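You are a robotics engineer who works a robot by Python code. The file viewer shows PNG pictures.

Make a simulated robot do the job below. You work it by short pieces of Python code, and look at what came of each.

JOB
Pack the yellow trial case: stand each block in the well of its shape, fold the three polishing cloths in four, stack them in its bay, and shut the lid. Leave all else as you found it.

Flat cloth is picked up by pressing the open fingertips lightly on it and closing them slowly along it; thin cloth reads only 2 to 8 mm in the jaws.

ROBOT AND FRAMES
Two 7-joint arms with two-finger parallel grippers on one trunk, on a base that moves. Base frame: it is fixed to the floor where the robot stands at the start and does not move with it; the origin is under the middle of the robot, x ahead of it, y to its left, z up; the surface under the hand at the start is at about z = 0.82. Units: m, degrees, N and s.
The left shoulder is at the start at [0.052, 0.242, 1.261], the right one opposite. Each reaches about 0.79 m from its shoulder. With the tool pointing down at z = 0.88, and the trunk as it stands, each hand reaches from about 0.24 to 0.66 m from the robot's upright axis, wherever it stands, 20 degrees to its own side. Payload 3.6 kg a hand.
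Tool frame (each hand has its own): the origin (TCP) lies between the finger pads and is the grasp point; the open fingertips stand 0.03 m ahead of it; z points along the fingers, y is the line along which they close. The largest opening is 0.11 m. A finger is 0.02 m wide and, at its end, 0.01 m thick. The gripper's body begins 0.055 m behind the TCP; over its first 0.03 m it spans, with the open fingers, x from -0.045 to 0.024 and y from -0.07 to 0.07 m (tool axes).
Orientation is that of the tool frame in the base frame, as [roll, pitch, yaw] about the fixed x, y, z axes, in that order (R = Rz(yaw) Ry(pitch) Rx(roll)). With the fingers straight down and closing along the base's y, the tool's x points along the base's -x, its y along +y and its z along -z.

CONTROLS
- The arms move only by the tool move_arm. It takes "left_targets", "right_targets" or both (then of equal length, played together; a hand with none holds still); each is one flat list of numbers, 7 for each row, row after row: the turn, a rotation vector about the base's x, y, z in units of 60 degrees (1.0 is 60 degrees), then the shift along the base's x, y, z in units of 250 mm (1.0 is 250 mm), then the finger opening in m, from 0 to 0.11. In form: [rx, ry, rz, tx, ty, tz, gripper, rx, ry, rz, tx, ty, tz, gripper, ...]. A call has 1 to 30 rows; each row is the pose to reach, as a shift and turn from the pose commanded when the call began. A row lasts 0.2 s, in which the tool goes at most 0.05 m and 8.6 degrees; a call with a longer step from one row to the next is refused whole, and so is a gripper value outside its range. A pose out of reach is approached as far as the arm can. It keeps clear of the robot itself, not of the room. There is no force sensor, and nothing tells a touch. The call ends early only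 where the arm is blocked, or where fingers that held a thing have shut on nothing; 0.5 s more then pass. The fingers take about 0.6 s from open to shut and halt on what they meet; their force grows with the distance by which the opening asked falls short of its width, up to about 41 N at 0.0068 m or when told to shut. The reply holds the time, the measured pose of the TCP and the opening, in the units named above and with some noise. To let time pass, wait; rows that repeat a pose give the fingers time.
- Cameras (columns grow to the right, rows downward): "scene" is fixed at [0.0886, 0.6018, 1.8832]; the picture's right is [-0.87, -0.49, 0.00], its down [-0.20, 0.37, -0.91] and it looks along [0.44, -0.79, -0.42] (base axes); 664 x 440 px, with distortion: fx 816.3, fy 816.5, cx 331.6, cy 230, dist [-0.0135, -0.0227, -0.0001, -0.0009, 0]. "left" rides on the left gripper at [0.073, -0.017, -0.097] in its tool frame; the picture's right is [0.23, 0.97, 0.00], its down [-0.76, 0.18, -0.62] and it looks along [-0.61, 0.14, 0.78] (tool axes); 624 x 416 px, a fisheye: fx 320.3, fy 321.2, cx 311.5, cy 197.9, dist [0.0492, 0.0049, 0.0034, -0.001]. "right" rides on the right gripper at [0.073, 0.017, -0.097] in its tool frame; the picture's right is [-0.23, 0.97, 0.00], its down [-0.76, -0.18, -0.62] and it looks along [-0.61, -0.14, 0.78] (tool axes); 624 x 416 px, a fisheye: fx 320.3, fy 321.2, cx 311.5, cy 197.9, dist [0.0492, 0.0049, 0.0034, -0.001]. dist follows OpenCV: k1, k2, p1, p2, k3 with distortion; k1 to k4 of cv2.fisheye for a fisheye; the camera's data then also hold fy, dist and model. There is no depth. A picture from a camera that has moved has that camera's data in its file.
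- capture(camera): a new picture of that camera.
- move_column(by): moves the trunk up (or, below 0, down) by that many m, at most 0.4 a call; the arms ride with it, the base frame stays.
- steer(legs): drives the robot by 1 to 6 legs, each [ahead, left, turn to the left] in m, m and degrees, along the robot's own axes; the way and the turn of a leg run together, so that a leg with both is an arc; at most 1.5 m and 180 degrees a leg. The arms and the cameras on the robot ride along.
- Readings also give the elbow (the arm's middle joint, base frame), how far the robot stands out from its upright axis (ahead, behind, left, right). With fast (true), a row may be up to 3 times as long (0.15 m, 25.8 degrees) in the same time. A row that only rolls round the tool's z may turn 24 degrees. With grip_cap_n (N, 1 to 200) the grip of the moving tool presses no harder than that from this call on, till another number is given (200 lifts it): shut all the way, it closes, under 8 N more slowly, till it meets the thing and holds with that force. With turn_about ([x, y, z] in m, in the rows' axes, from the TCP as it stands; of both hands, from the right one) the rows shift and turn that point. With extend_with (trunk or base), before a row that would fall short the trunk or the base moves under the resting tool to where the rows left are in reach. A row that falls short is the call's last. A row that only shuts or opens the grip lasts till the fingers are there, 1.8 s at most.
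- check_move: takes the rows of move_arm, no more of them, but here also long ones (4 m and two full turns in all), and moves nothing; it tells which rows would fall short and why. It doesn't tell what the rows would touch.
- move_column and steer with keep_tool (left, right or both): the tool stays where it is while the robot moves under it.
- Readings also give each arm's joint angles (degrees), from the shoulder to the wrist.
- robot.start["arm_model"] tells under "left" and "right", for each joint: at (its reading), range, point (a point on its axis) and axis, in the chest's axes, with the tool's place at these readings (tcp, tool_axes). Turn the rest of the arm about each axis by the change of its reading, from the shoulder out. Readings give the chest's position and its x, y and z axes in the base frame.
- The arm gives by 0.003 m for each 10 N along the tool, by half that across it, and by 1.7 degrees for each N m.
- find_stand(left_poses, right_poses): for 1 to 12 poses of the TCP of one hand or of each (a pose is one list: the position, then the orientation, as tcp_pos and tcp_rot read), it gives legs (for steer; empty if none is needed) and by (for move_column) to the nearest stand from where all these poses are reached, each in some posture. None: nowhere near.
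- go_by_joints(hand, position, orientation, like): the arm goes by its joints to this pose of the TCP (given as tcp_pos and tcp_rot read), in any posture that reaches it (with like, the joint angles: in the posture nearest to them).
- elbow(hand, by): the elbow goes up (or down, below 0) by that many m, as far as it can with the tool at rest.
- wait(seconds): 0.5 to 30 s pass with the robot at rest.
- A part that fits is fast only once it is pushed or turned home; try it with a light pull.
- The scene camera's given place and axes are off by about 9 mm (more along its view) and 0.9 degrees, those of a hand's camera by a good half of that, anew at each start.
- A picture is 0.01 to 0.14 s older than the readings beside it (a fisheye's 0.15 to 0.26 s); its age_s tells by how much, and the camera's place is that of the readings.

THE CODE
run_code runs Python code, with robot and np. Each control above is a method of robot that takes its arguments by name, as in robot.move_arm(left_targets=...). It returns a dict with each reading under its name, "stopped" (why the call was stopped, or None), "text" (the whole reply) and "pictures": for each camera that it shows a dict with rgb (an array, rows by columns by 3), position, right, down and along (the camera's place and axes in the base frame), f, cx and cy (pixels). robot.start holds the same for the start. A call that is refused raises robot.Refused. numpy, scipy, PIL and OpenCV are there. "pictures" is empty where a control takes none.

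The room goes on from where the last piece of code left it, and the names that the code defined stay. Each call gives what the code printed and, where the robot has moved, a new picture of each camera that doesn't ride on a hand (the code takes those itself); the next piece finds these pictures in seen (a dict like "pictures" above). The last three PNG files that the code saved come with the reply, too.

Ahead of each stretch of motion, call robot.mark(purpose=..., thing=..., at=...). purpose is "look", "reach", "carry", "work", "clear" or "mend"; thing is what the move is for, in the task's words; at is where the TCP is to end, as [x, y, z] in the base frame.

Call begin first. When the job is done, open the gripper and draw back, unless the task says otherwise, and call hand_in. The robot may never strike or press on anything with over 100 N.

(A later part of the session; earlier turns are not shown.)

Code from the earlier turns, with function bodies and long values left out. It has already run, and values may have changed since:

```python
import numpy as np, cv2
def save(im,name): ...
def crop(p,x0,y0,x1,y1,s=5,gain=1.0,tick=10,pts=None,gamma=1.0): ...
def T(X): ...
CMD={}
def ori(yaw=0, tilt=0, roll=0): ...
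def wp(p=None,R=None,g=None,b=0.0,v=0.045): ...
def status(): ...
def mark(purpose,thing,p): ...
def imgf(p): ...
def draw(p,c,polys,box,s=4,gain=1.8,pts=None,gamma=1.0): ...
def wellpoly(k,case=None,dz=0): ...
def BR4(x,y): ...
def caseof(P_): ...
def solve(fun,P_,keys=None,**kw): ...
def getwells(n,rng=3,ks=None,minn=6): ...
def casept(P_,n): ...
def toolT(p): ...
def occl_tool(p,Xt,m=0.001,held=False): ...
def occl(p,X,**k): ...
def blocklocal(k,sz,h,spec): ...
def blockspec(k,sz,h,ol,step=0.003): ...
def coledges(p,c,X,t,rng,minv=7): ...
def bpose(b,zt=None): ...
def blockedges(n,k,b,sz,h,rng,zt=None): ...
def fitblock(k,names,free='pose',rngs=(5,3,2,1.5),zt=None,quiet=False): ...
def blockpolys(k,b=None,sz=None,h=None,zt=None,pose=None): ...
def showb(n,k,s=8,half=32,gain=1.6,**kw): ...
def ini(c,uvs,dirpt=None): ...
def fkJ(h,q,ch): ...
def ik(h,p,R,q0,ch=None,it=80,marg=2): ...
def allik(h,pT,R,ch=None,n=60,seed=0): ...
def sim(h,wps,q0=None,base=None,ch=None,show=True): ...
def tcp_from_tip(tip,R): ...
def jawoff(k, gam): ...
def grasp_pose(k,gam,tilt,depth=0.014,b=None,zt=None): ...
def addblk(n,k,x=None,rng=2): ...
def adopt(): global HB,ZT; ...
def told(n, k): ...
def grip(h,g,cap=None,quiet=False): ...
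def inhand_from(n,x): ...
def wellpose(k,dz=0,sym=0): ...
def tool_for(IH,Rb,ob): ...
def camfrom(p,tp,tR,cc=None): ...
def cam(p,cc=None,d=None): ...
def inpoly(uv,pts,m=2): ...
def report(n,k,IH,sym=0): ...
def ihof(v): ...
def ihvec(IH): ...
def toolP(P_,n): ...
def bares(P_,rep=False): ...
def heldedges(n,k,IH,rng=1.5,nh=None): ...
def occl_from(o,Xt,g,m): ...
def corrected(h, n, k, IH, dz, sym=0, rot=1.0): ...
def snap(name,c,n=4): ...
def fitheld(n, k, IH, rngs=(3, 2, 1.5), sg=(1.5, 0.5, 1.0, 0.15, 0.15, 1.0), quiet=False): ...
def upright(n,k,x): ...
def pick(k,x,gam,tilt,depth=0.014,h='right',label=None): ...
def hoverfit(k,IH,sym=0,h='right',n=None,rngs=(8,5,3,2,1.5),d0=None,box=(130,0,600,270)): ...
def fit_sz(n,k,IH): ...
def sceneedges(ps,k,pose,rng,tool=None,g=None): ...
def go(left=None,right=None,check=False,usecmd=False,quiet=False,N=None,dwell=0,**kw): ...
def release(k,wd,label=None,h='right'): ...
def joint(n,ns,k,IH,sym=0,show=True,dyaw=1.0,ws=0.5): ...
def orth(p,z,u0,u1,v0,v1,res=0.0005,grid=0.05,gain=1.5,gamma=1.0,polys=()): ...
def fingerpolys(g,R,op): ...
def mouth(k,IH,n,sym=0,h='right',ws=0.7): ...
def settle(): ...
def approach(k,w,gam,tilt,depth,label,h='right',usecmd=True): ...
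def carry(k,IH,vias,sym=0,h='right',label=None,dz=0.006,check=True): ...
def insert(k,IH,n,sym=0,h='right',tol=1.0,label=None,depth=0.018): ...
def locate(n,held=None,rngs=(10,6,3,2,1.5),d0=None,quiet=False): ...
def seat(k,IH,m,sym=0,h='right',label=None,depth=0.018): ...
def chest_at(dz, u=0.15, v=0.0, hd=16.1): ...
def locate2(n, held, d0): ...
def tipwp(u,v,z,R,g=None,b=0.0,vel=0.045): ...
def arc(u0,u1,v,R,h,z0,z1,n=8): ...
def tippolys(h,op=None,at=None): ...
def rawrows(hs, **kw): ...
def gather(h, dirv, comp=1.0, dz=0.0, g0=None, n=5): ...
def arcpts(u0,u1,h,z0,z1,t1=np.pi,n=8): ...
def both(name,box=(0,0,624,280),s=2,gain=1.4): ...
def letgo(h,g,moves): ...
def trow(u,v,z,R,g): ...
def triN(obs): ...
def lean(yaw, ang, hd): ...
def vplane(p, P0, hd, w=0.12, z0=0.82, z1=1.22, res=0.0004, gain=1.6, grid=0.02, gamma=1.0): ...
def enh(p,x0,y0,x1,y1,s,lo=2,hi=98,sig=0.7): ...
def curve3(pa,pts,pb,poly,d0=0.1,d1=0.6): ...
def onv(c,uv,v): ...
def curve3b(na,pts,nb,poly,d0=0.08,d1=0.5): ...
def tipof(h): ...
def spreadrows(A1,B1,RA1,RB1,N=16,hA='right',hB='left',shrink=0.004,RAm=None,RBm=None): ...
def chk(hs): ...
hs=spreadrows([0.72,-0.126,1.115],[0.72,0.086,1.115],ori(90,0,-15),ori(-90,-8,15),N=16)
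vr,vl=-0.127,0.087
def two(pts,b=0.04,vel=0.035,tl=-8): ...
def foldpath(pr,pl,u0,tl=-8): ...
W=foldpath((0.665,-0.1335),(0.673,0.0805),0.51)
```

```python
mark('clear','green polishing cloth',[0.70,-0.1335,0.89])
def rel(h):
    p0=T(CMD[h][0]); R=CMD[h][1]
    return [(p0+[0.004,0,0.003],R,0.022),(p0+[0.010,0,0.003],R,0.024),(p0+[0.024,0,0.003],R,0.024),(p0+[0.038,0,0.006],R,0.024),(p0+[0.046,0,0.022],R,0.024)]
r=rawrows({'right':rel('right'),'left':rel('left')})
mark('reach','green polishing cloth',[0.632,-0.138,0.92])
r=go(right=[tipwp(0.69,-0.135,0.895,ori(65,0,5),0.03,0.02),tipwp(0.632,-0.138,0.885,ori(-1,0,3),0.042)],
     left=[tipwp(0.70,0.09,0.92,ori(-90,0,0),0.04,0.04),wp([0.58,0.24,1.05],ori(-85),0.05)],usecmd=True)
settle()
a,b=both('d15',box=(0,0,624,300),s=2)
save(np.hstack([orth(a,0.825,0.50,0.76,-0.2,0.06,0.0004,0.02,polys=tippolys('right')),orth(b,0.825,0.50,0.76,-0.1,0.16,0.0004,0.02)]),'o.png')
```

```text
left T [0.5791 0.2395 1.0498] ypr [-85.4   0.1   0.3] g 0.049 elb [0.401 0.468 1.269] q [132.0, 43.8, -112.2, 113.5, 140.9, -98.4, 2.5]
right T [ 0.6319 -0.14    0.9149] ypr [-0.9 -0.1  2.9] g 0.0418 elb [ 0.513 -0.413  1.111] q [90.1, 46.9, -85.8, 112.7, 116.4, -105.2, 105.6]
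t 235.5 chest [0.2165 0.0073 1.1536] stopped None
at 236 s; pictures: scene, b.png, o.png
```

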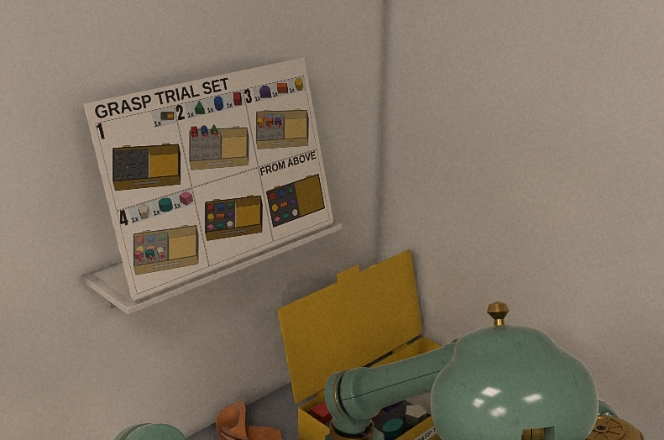

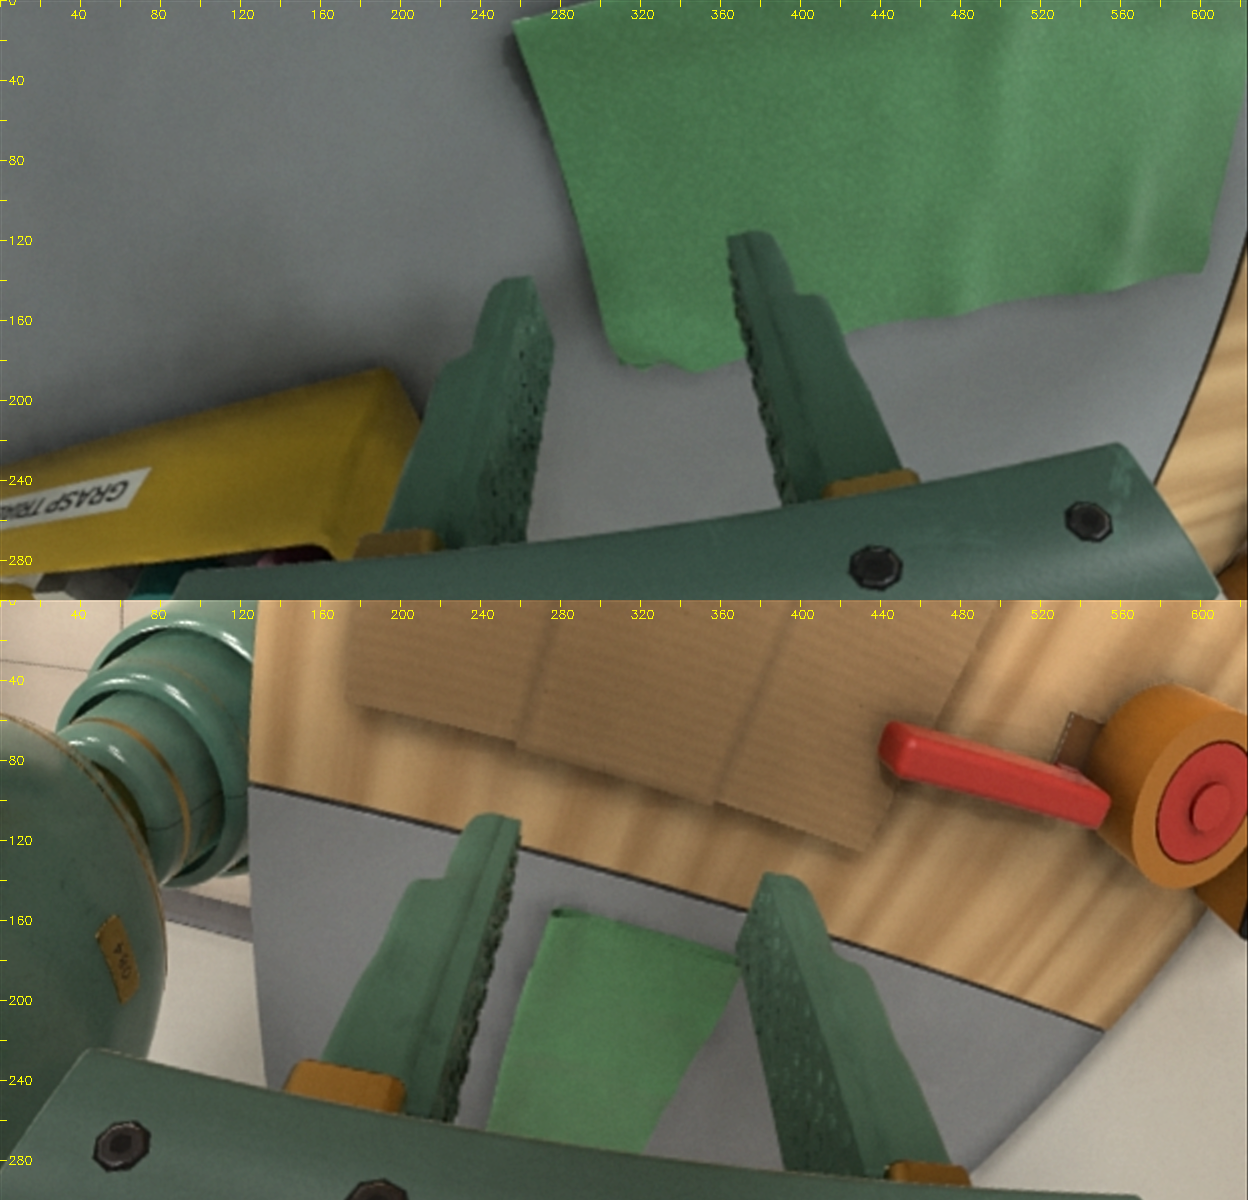

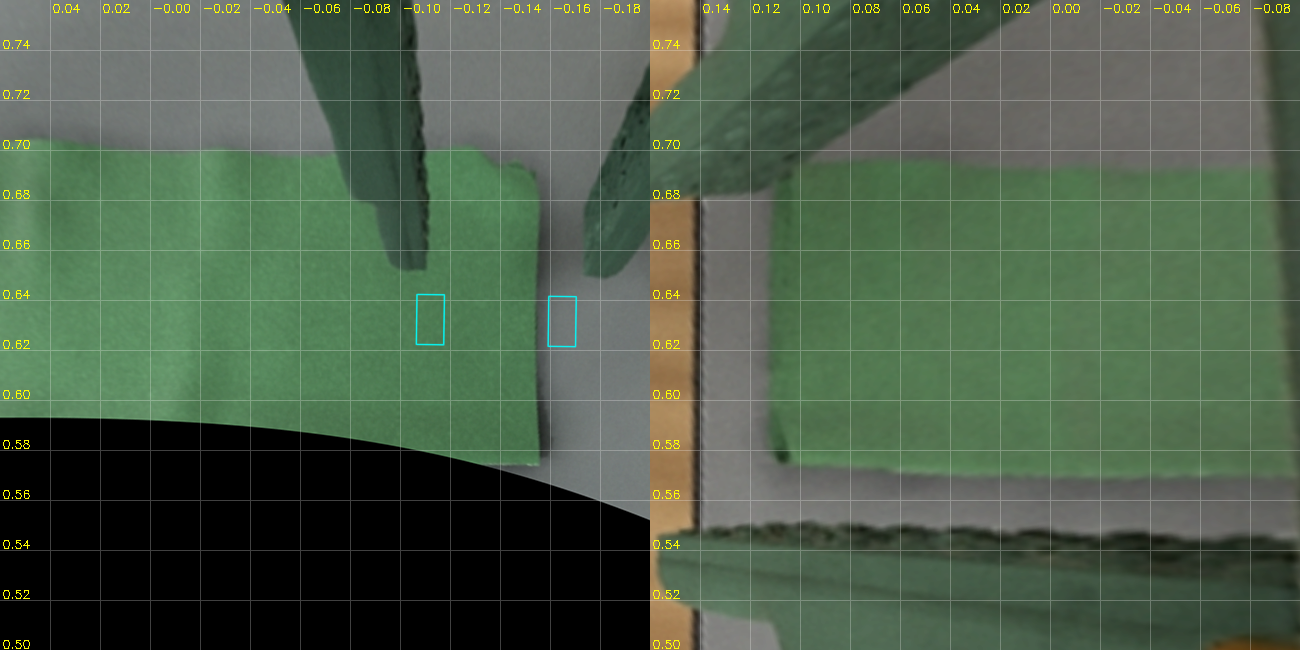

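```python
Rg=ori(-1,0,4)
mark('reach','green polishing cloth',[0.634,-0.139,0.85])
r=go(right=[tipwp(0.634,-0.139,0.845,Rg,0.042,0.01),tipwp(0.634,-0.139,0.8185,Rg,0.042,0,0.02)],usecmd=True)
a0=snap('d16r','right',2)
mark('work','green polishing cloth',[0.634,-0.121,0.85])
r=rawrows({'right':gather('right',[0.017,1,0],comp=1.0)},grip_cap_n=20); status()
a=snap('d17r','right',4)
save(np.hstack([crop(a0,200,20,440,220,3.3,1.6,10),crop(a,200,20,440,220,3.3,1.6,10)]),'b.png')
```

```text
left T [0.5785 0.2396 1.05  ] ypr [-85.4   0.1   0.3] g 0.049 elb [0.401 0.468 1.27 ] q [132.0, 43.7, -112.2, 113.4, 140.8, -98.4, 2.5]
right T [ 0.6336 -0.141   0.8521] ypr [-0.8  0.3  3.6] g 0.0418 elb [ 0.506 -0.411  1.075] q [81.1, 46.2, -86.0, 109.3, 105.1, -97.9, 100.0]
t 237.0 chest [0.2158 0.0073 1.154 ] stopped None
left T [0.5789 0.2395 1.0498] ypr [-85.4  -0.    0.3] g 0.049 elb [0.402 0.467 1.269] q [132.0, 43.7, -112.2, 113.4, 140.9, -98.4, 2.5]
right T [ 0.6343 -0.1219  0.8521] ypr [-0.9  0.3  4.2] g 0.0046 elb [ 0.515 -0.398  1.072] q [81.4, 43.4, -86.3, 108.4, 104.9, -97.7, 101.8]
t 239.4 chest [0.2163 0.0072 1.1537] stopped None
at 239 s; pictures: scene, b.png
```

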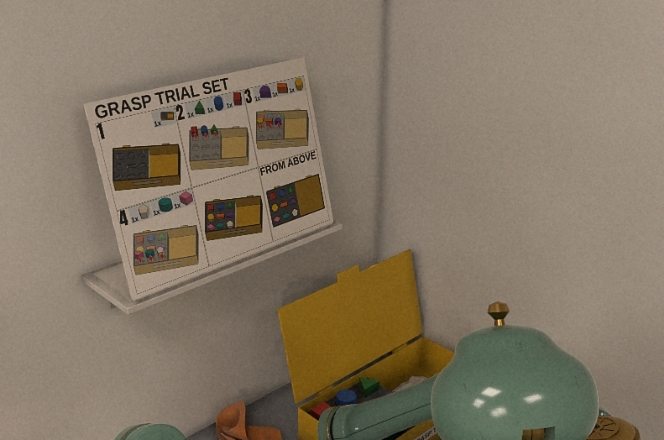

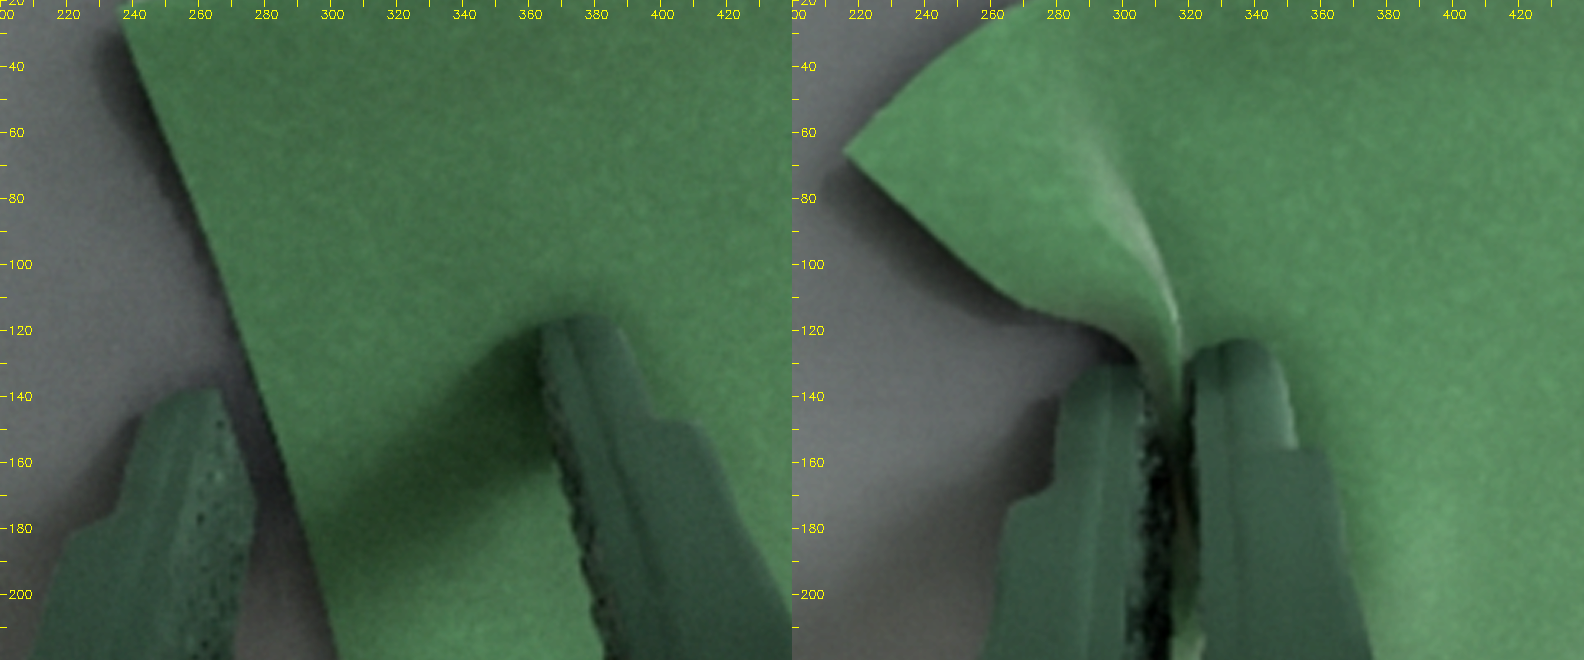

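```python
mark('work','green polishing cloth',[0.636,0.075,0.865])
r=go(right=[tipwp(0.634,-0.116,0.85,ori(-1,0,2),0.0,0.01,0.03),tipwp(0.6345,-0.09,0.89,ori(-1,0,0),0.0,0,0.03)],usecmd=True)
a,b=both('d18',box=(100,0,560,300),s=2.2)
```

```text
left T [0.5793 0.2392 1.0497] ypr [-85.4  -0.    0.2] g 0.049 elb [0.402 0.467 1.269] q [132.0, 43.7, -112.2, 113.4, 140.9, -98.5, 2.5]
right T [ 0.6343 -0.0903  0.9208] ypr [-0.9 -0.1  0.2] g 0.0053 elb [ 0.542 -0.365  1.12 ] q [93.7, 36.8, -89.0, 108.1, 118.5, -107.7, 112.7]
t 240.6 chest [0.2166 0.0071 1.1535] stopped None
at 241 s; pictures: scene, b.png
```

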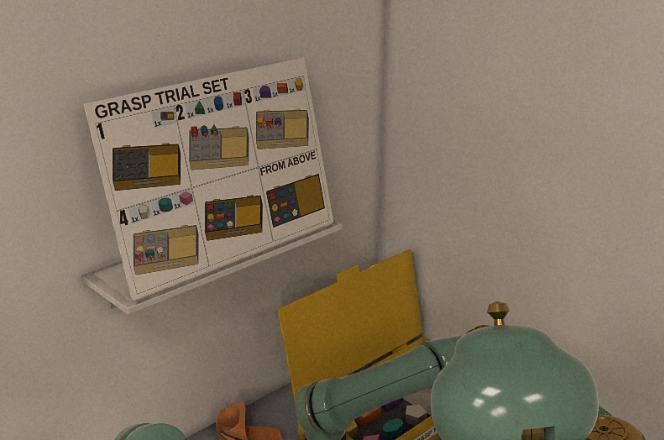

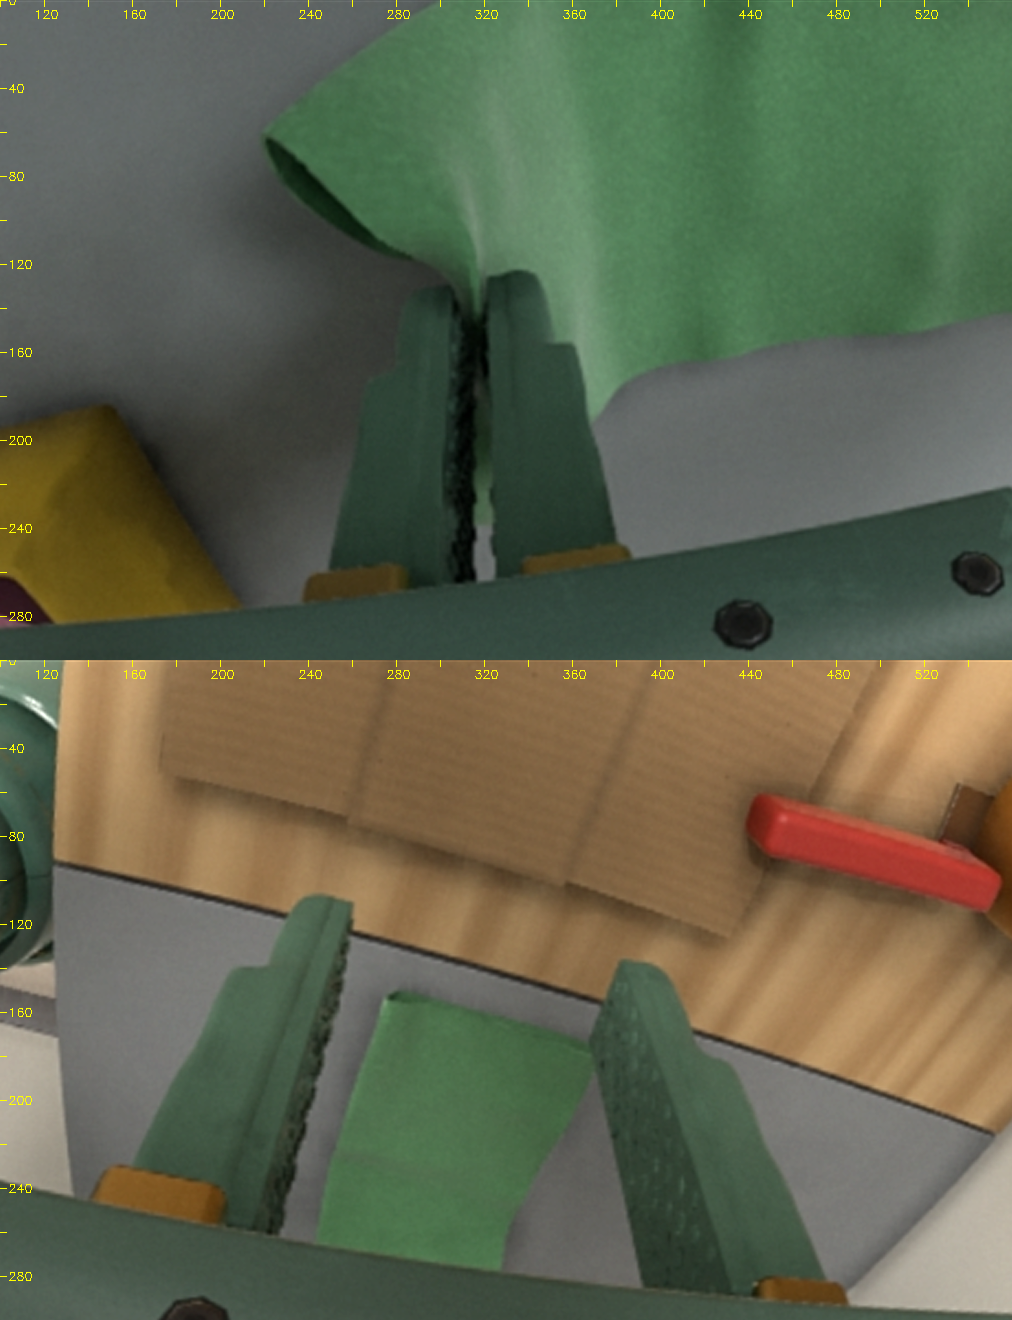

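```python
save(np.hstack([orth(a,0.824,0.52,0.76,-0.12,0.16,0.0004,0.02),orth(b,0.824,0.52,0.76,-0.1,0.16,0.0004,0.02)]),'o.png')
```

```text
at 241 s; pictures: o.png
```

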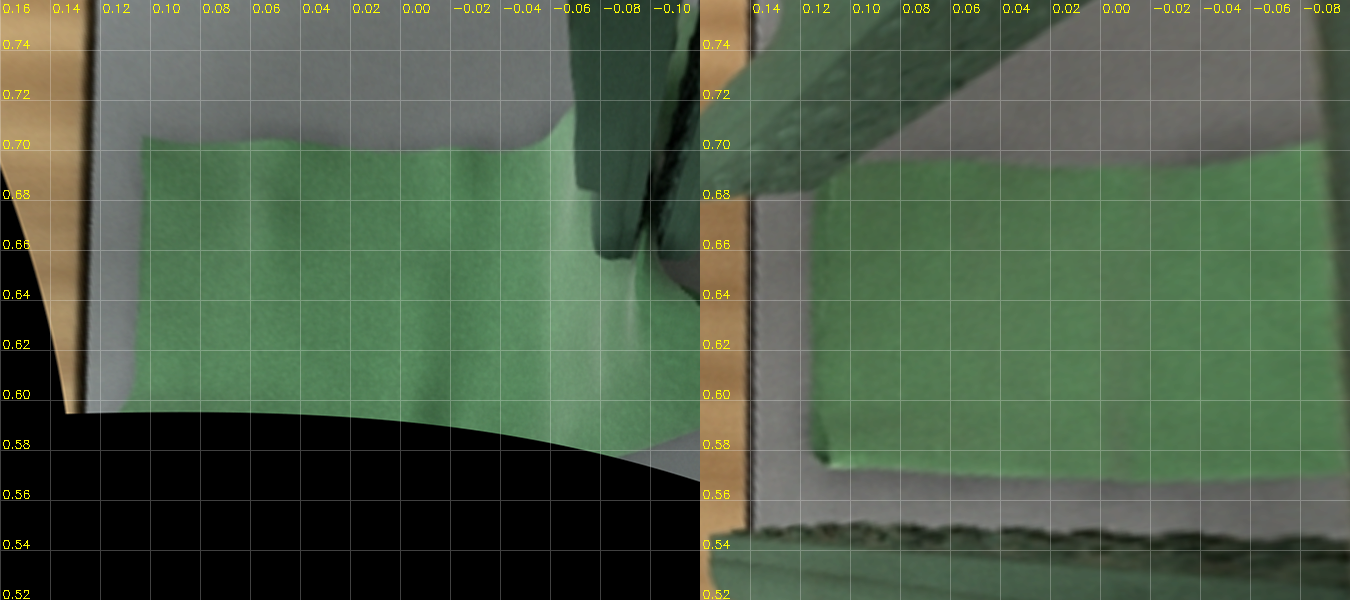

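```python
W=dict(right=[tipwp(0.636,-0.035,0.912,ori(-1,0,-4),0.0,0.03,0.03),tipwp(0.638,0.03,0.893,ori(-1,0,-12),0.0,0.02,0.03),tipwp(0.6395,0.063,0.86,ori(-1,0,-18),0.0,0.01,0.025),tipwp(0.640,0.072,0.838,ori(-1,0,-20),0.0,0,0.018)],
       left=[wp([0.53,0.31,1.06],ori(-80),0.05)])
if go(**W,check=True):
    r=go(**W,usecmd=True); settle()
    a,b=both('d19',box=(100,0,560,300),s=2.2)
```

```text
9 rows: every row is in reach
left T [0.5291 0.31   1.0604] ypr [-80.2  -0.    0.1] g 0.049 elb [0.33  0.521 1.253] q [139.5, 59.8, -115.7, 122.8, 144.0, -106.1, 5.6]
right T [0.6398 0.0822 0.8662] ypr [ -0.9   0.1 -19.8] g 0.0049 elb [ 0.553 -0.122  1.111] q [94.4, -9.1, -102.9, 62.2, 126.5, -118.5, 119.2]
t 242.7 chest [0.2169 0.0075 1.1524] stopped None
at 243 s; pictures: scene, b.png
```

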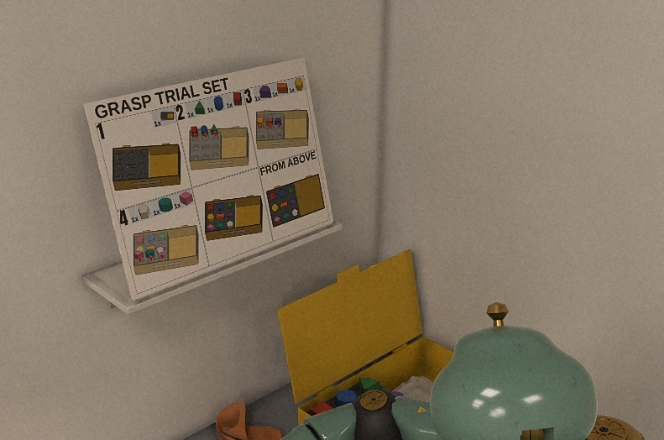

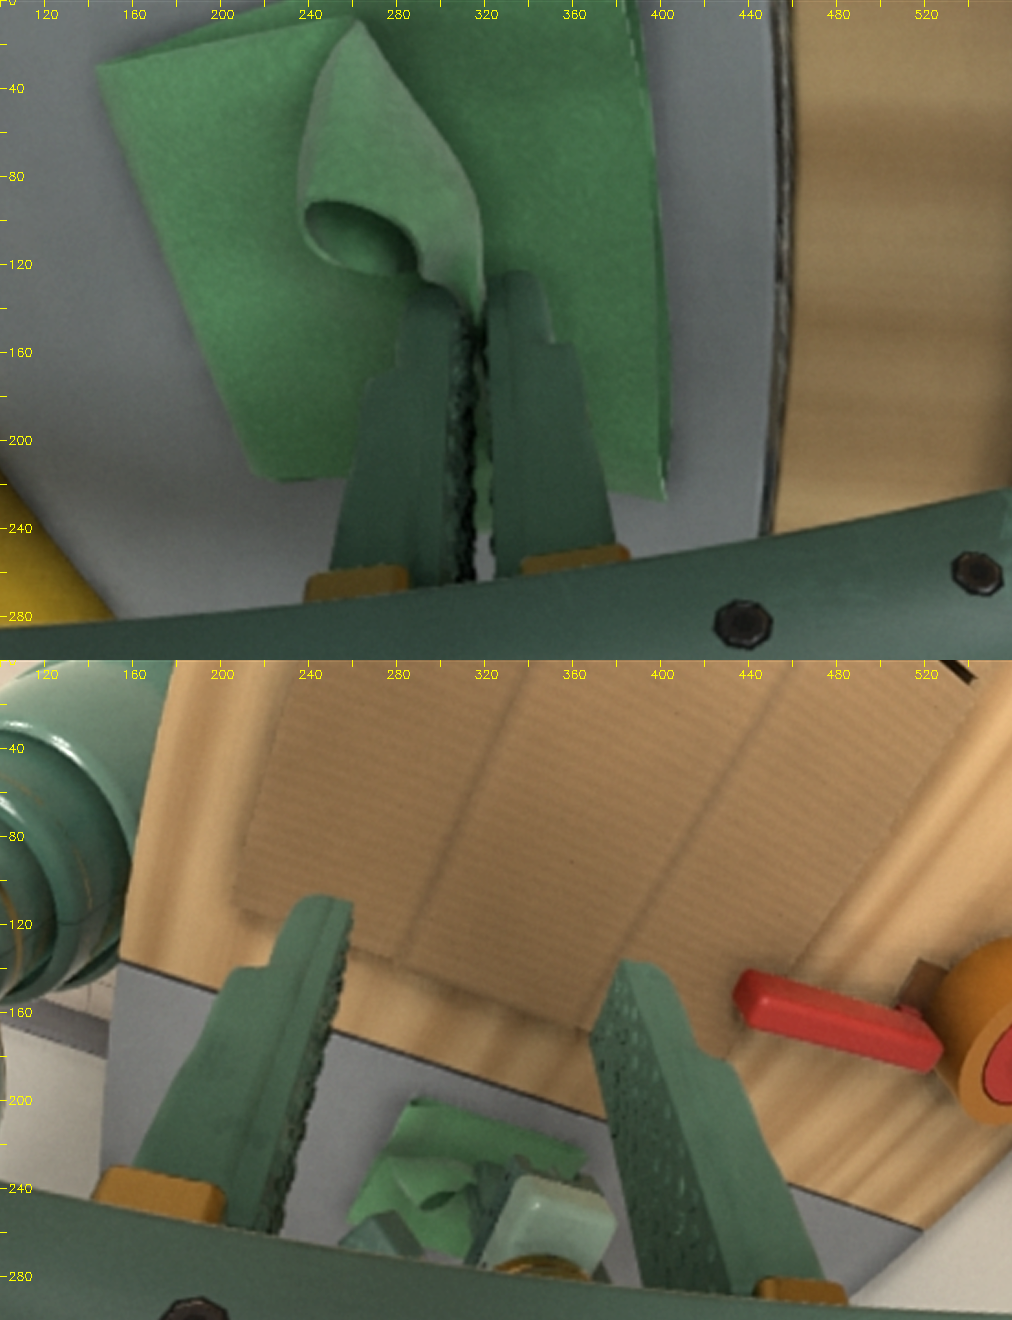

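```python
mark('clear','green polishing cloth',[0.635,0.11,0.89])
p0=T(CMD['right'][0]); R=CMD['right'][1]
rows=[(p0+[0,0.002,0.003],R,0.026),(p0+[0,0.004,0.004],R,0.030),(p0+[-0.003,0.016,0.002],R,0.030),(p0+[-0.006,0.030,0.001],R,0.030),(p0+[-0.008,0.044,0.002],R,0.030),(p0+[-0.008,0.052,0.016],R,0.030),(p0+[-0.008,0.045,0.04],ori(-1,0,-15),0.030)]
r=rawrows({'right':rows}); settle(); status()
a,b=both('d20',box=(100,0,560,300),s=2.2)
```

```text
left T [0.5293 0.3098 1.0604] ypr [-80.2  -0.1   0.1] g 0.049 elb [0.33  0.52  1.253] q [139.5, 59.7, -115.7, 122.8, 144.0, -106.1, 5.6]
right T [0.6323 0.1272 0.9055] ypr [ -0.9  -0.2 -15.1] g 0.03 elb [ 0.543 -0.096  1.13 ] q [97.6, -14.1, -98.9, 57.4, 129.6, -118.9, 118.9]
t 246.3 chest [0.2169 0.0076 1.1524] stopped None
at 246 s; pictures: scene, b.png
```

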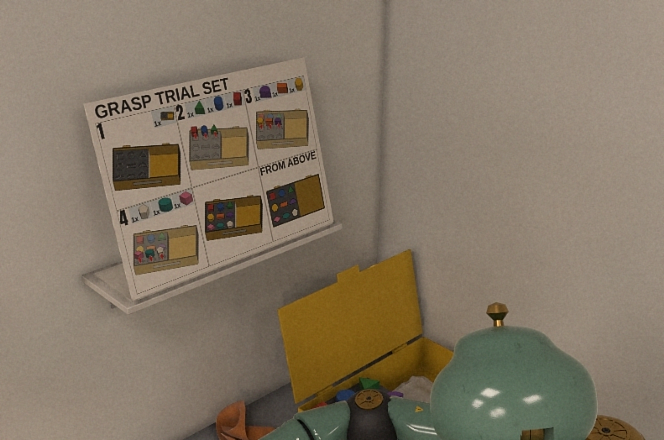

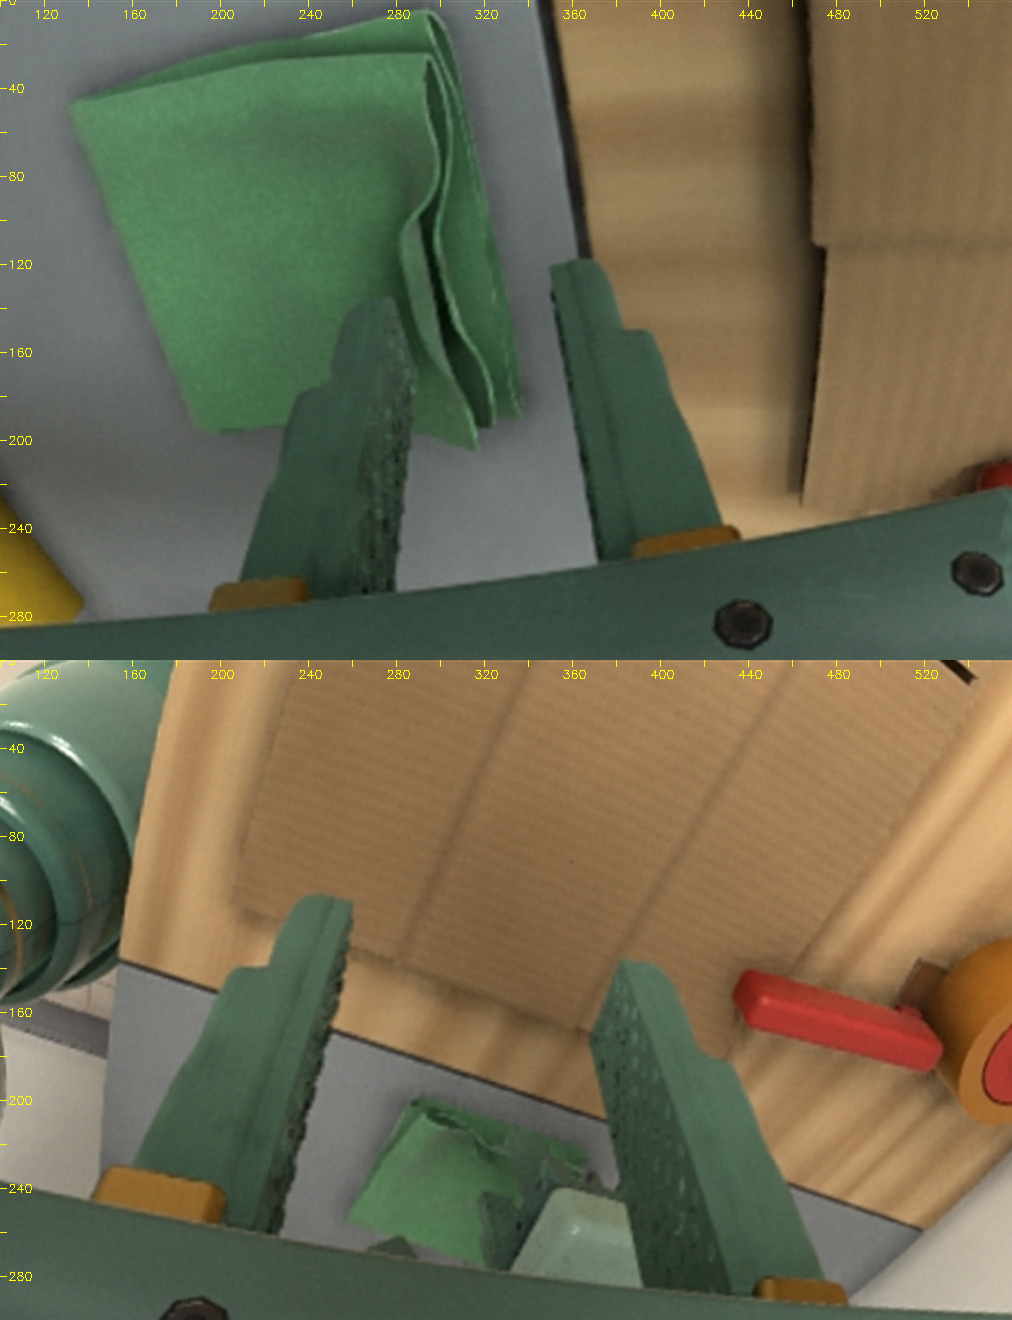

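```python
a=snap('d21r','right',8); b=snap('d21l','left',8)
save(np.hstack([crop(a,120,0,360,220,3.5,1.6,10),crop(b,240,180,400,290,7,1.6,10)]),'b.png')
save(np.hstack([orth(a,0.828,0.54,0.74,-0.06,0.14,0.0003,0.02),orth(b,0.828,0.54,0.74,-0.06,0.14,0.0003,0.02)]),'o.png')
```

```text
at 246 s; pictures: b.png, o.png
```

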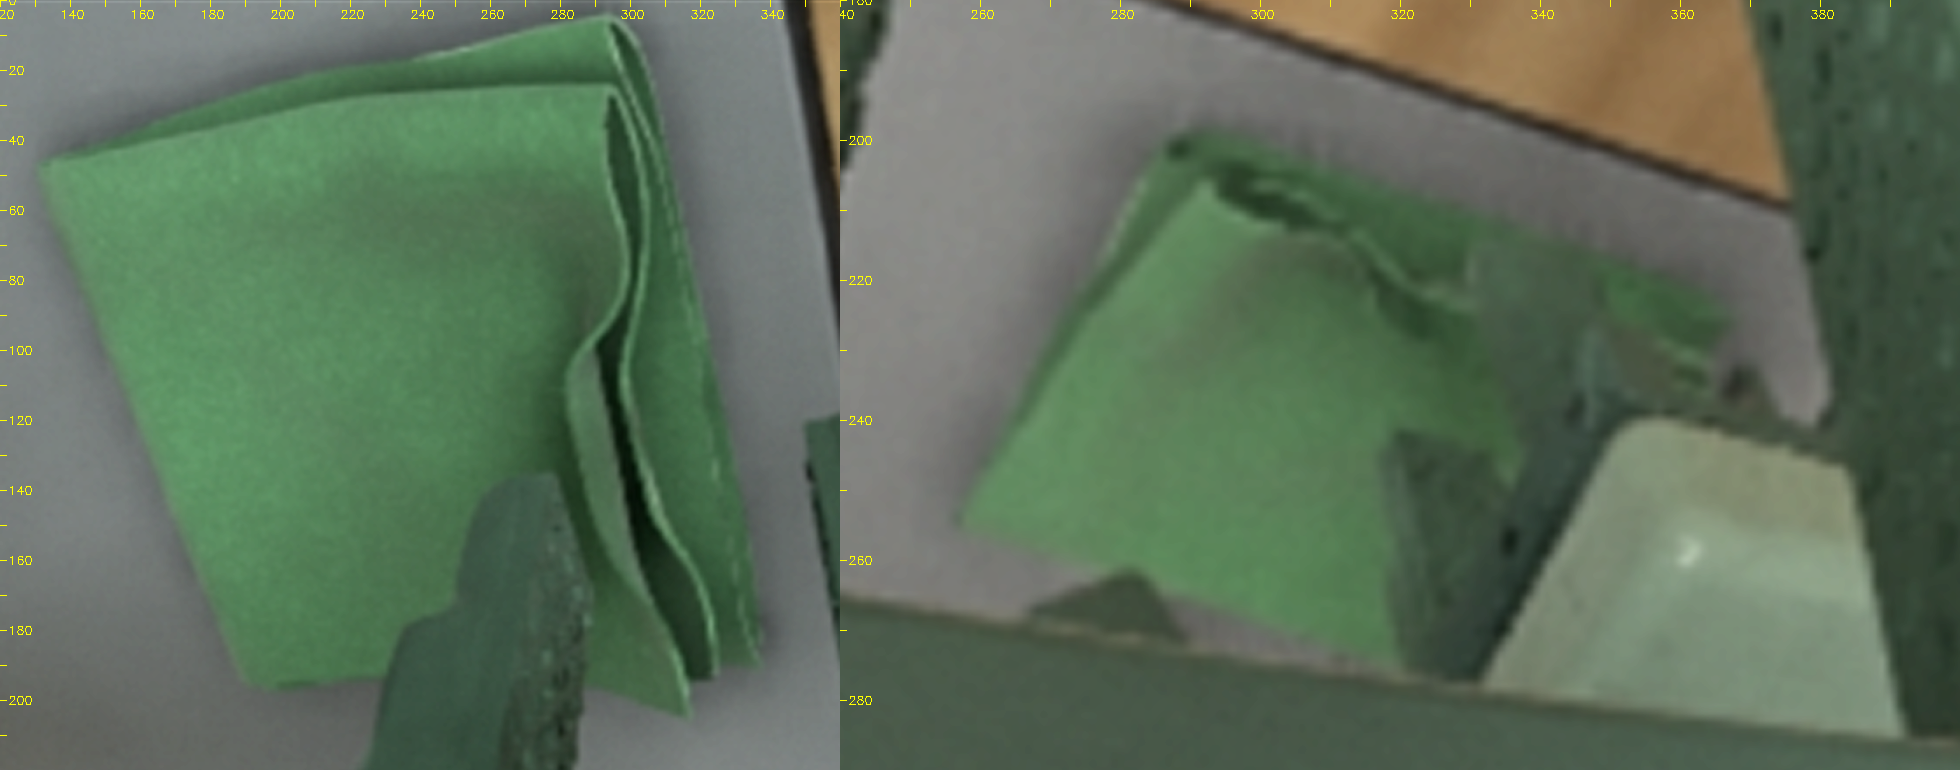

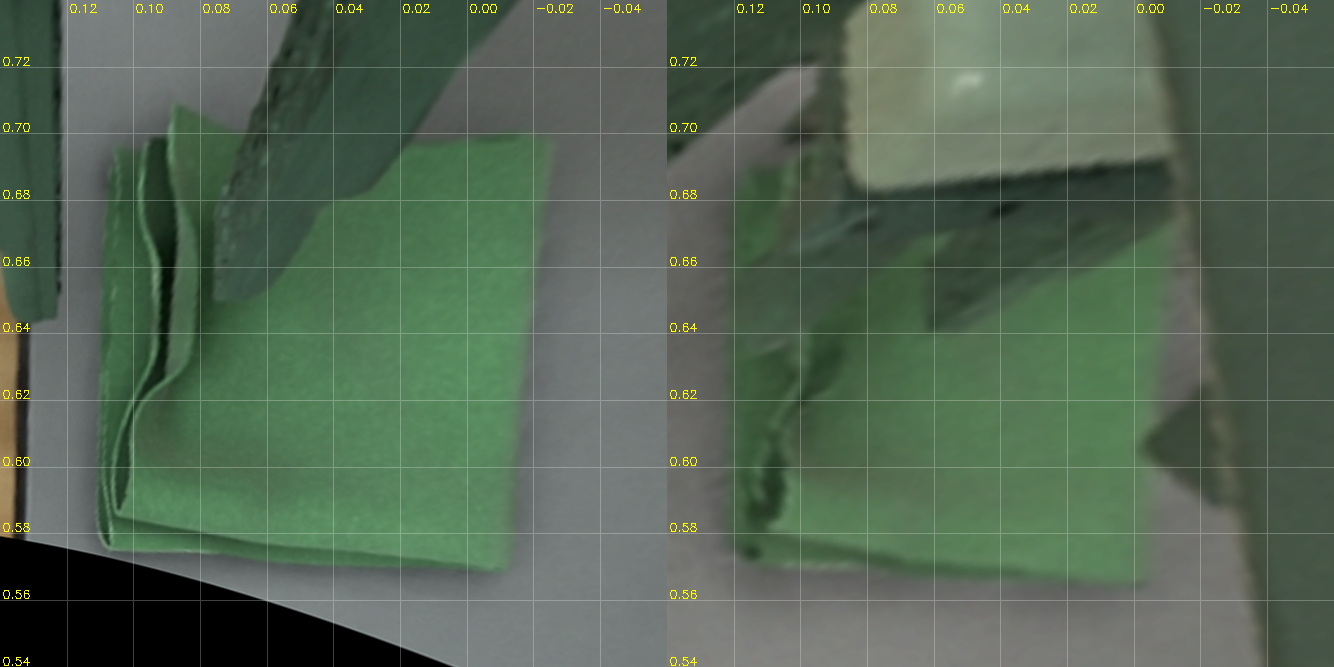

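```python
mark('work','green polishing cloth',[0.652,0.11,0.863])
Rs=ori(-2,0,-8)
r=go(right=[tipwp(0.648,0.06,0.87,Rs,0.03,0.015),tipwp(0.652,0.055,0.834,Rs,0.03,0.008,0.03),tipwp(0.652,0.095,0.8325,Rs,0.03,0.005,0.016),tipwp(0.652,0.108,0.832,Rs,0.03,0.004,0.016),tipwp(0.65,0.11,0.865,Rs,0.03,0,0.03)],usecmd=True,quiet=True)
mark('reach','green polishing cloth',[0.635,-0.002,0.91])
r=go(right=[tipwp(0.635,-0.002,0.885,ori(-5,0,5),0.048)],usecmd=True); settle()
a=snap('d22r','right',8); b=snap('d22l','left',8)
save(np.hstack([crop(a,220,0,560,220,3,1.6,10),crop(b,240,180,400,290,6,1.6,10)]),'b.png')
save(np.hstack([orth(a,0.828,0.54,0.74,-0.06,0.14,0.0003,0.02,polys=tippolys('right')),orth(b,0.828,0.54,0.74,-0.06,0.14,0.0003,0.02)]),'o.png')
```

```text
left T [0.5292 0.3098 1.0603] ypr [-80.2  -0.    0.1] g 0.049 elb [0.33  0.521 1.253] q [139.4, 59.7, -115.7, 122.8, 144.0, -106.0, 5.6]
right T [ 0.6349 -0.0047  0.9141] ypr [-5.  -0.2  4.8] g 0.0479 elb [ 0.564 -0.302  1.107] q [91.8, 24.5, -87.7, 100.4, 114.8, -103.1, 118.9]
t 249.8 chest [0.2168 0.0076 1.1527] stopped None
at 250 s; pictures: scene, b.png, o.png
```

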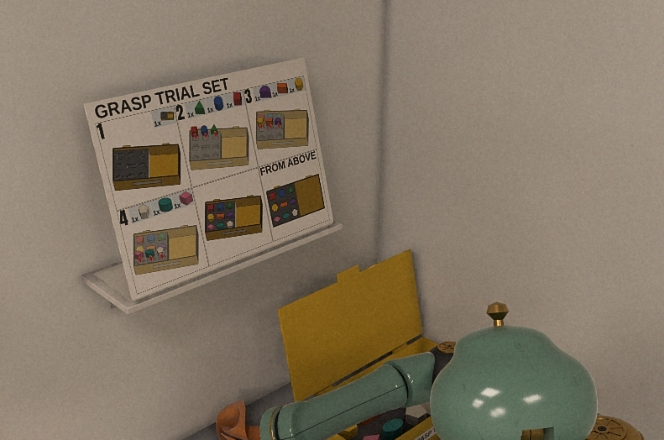

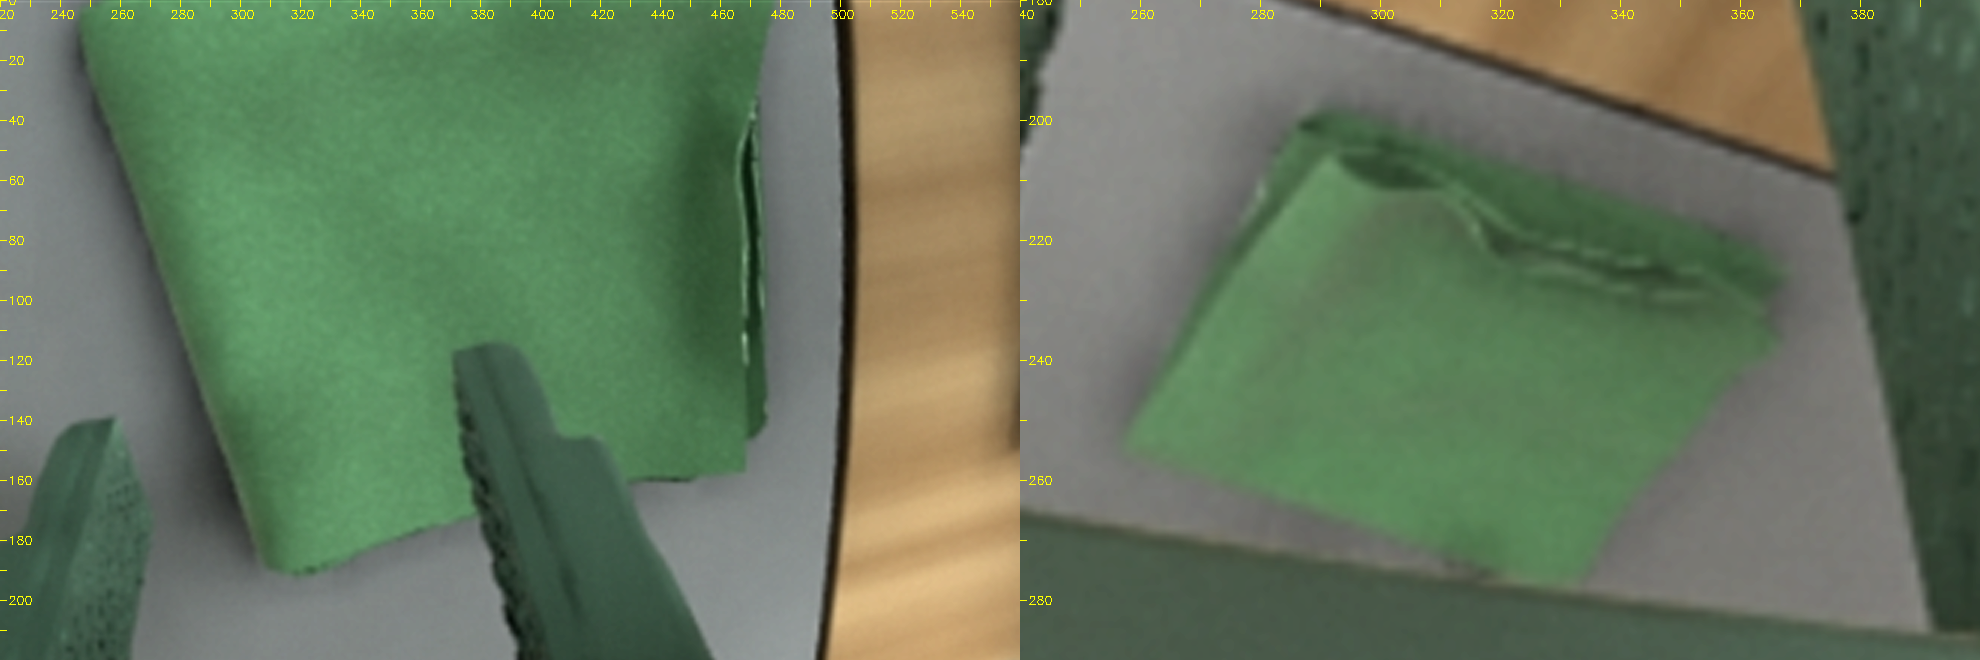

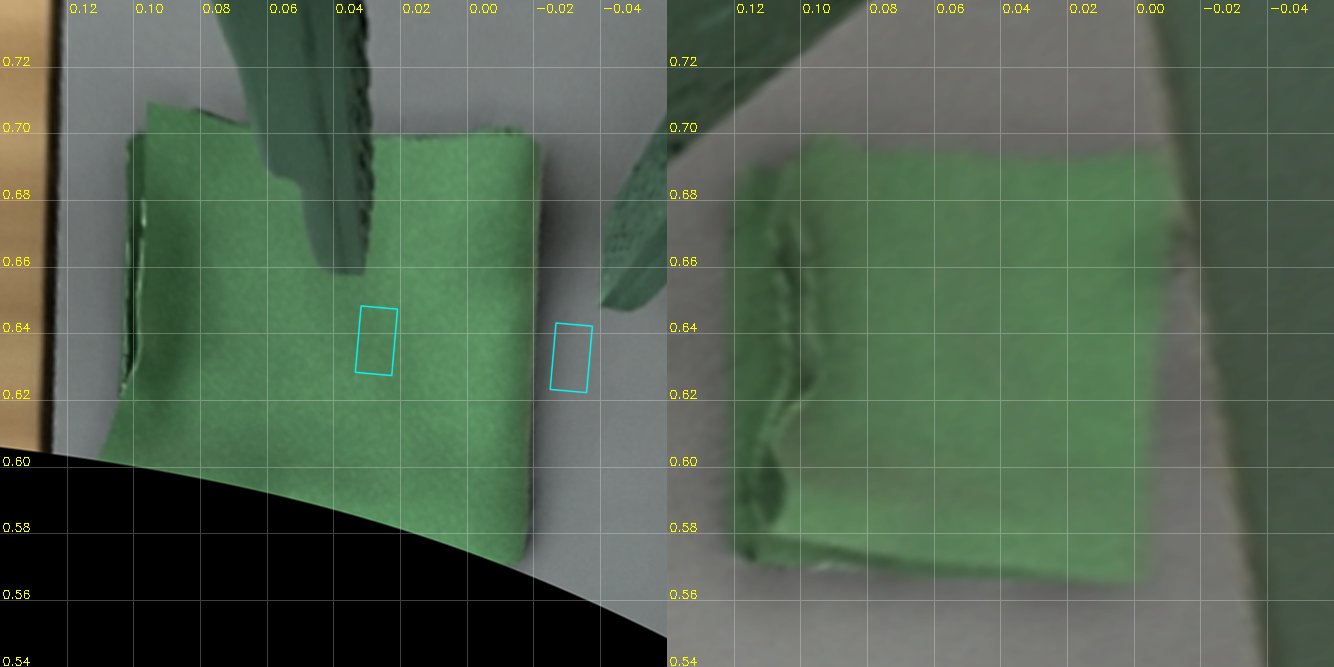

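```python
Rg=ori(-2.5,0,5)
mark('reach','green polishing cloth',[0.635,-0.004,0.852])
r=go(right=[tipwp(0.635,-0.0025,0.85,Rg,0.048,0.01),tipwp(0.635,-0.0025,0.8215,Rg,0.048,0,0.02)],usecmd=True)
a0=snap('d23r','right',2)
mark('work','green polishing cloth',[0.636,0.016,0.852])
r=rawrows({'right':gather('right',[0.044,1,0],comp=0.9)},grip_cap_n=20); status()
a=snap('d24r','right',4)
save(np.hstack([crop(a0,200,0,500,220,3,1.6,10),crop(a,200,0,500,220,3,1.6,10)]),'b.png')
```

```text
left T [0.5285 0.31   1.0606] ypr [-80.2  -0.1   0.2] g 0.049 elb [0.33  0.52  1.253] q [139.4, 59.7, -115.7, 122.8, 143.9, -106.0, 5.6]
right T [ 0.6347 -0.0053  0.8531] ypr [-2.6 -0.   4.7] g 0.0479 elb [ 0.556 -0.299  1.068] q [84.2, 23.7, -88.9, 97.2, 105.4, -98.3, 112.5]
t 251.4 chest [0.2158 0.0076 1.1531] stopped None
left T [0.5289 0.3098 1.0604] ypr [-80.2  -0.1   0.1] g 0.049 elb [0.33  0.52  1.253] q [139.4, 59.7, -115.7, 122.8, 143.9, -106.0, 5.6]
right T [0.6354 0.0144 0.854 ] ypr [-2.4 -0.   5.3] g 0.011 elb [ 0.56  -0.282  1.067] q [84.4, 20.6, -88.8, 94.8, 105.2, -97.9, 112.8]
t 253.4 chest [0.2162 0.0074 1.1529] stopped None
at 253 s; pictures: scene, b.png
```

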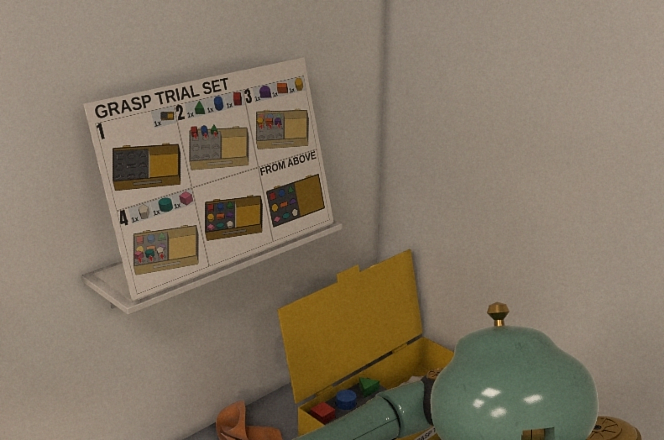

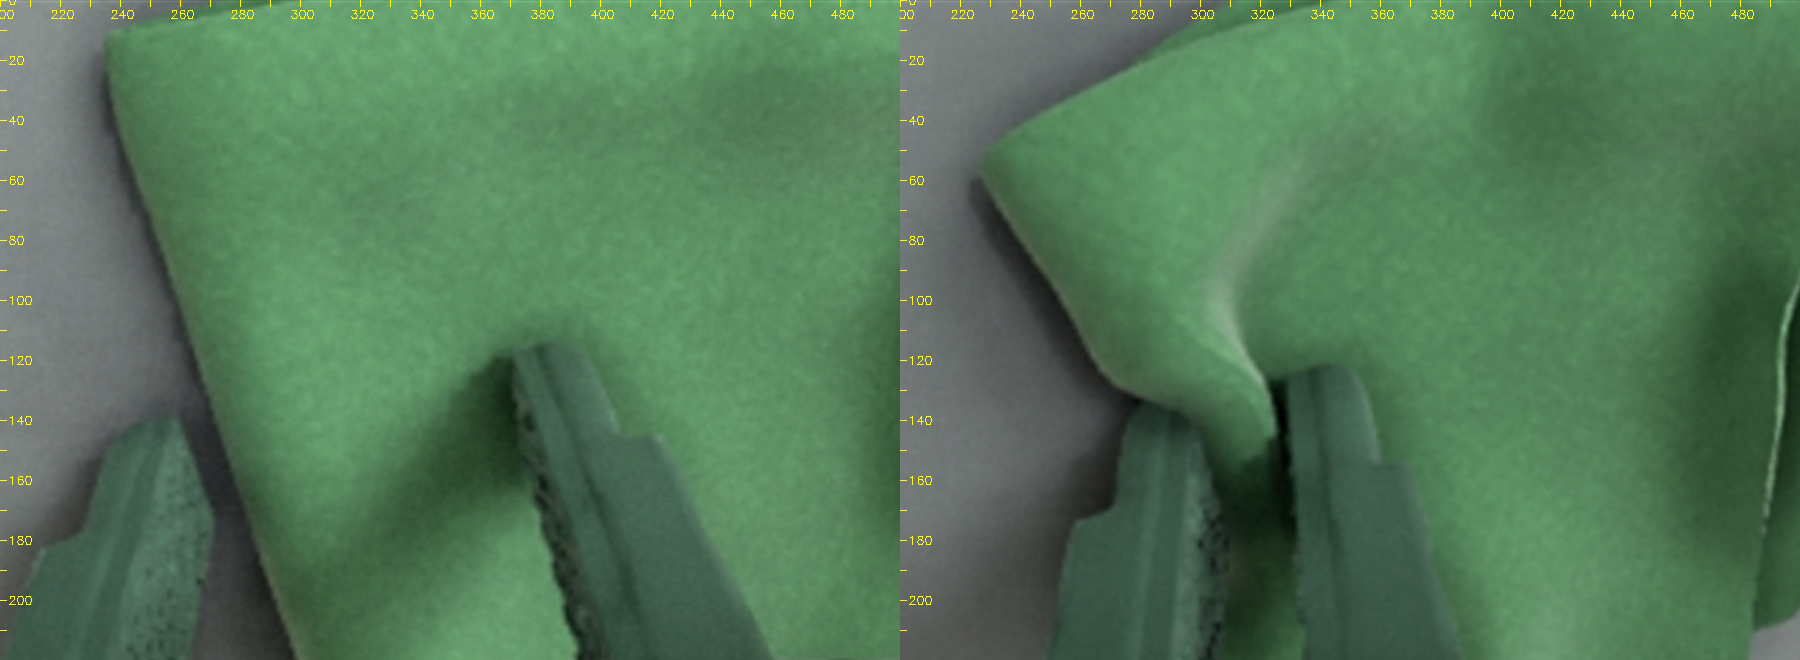

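```python
mark('carry','green polishing cloth',[0.735,-0.511,0.885])
r=go(right=[tipwp(0.637,0.03,0.88,ori(-2.5,0,3),0.0,0.03,0.03),tipwp(0.64,0.025,0.98,ori(-5,0,0),0.0,0,0.04)],usecmd=True)
a,b=both('d25',box=(100,0,560,300),s=2.2)
```

```text
left T [0.5293 0.3095 1.0604] ypr [-80.2  -0.1   0.1] g 0.049 elb [0.33  0.52  1.254] q [139.2, 59.7, -115.7, 122.8, 143.8, -105.9, 5.5]
right T [0.6401 0.0252 1.0092] ypr [-4.7 -0.3 -0. ] g 0.0099 elb [ 0.572 -0.255  1.183] q [106.3, 16.0, -88.7, 91.7, 133.4, -113.4, 124.0]
t 255.6 chest [0.2164 0.0075 1.1536] stopped None
at 256 s; pictures: scene, b.png
```

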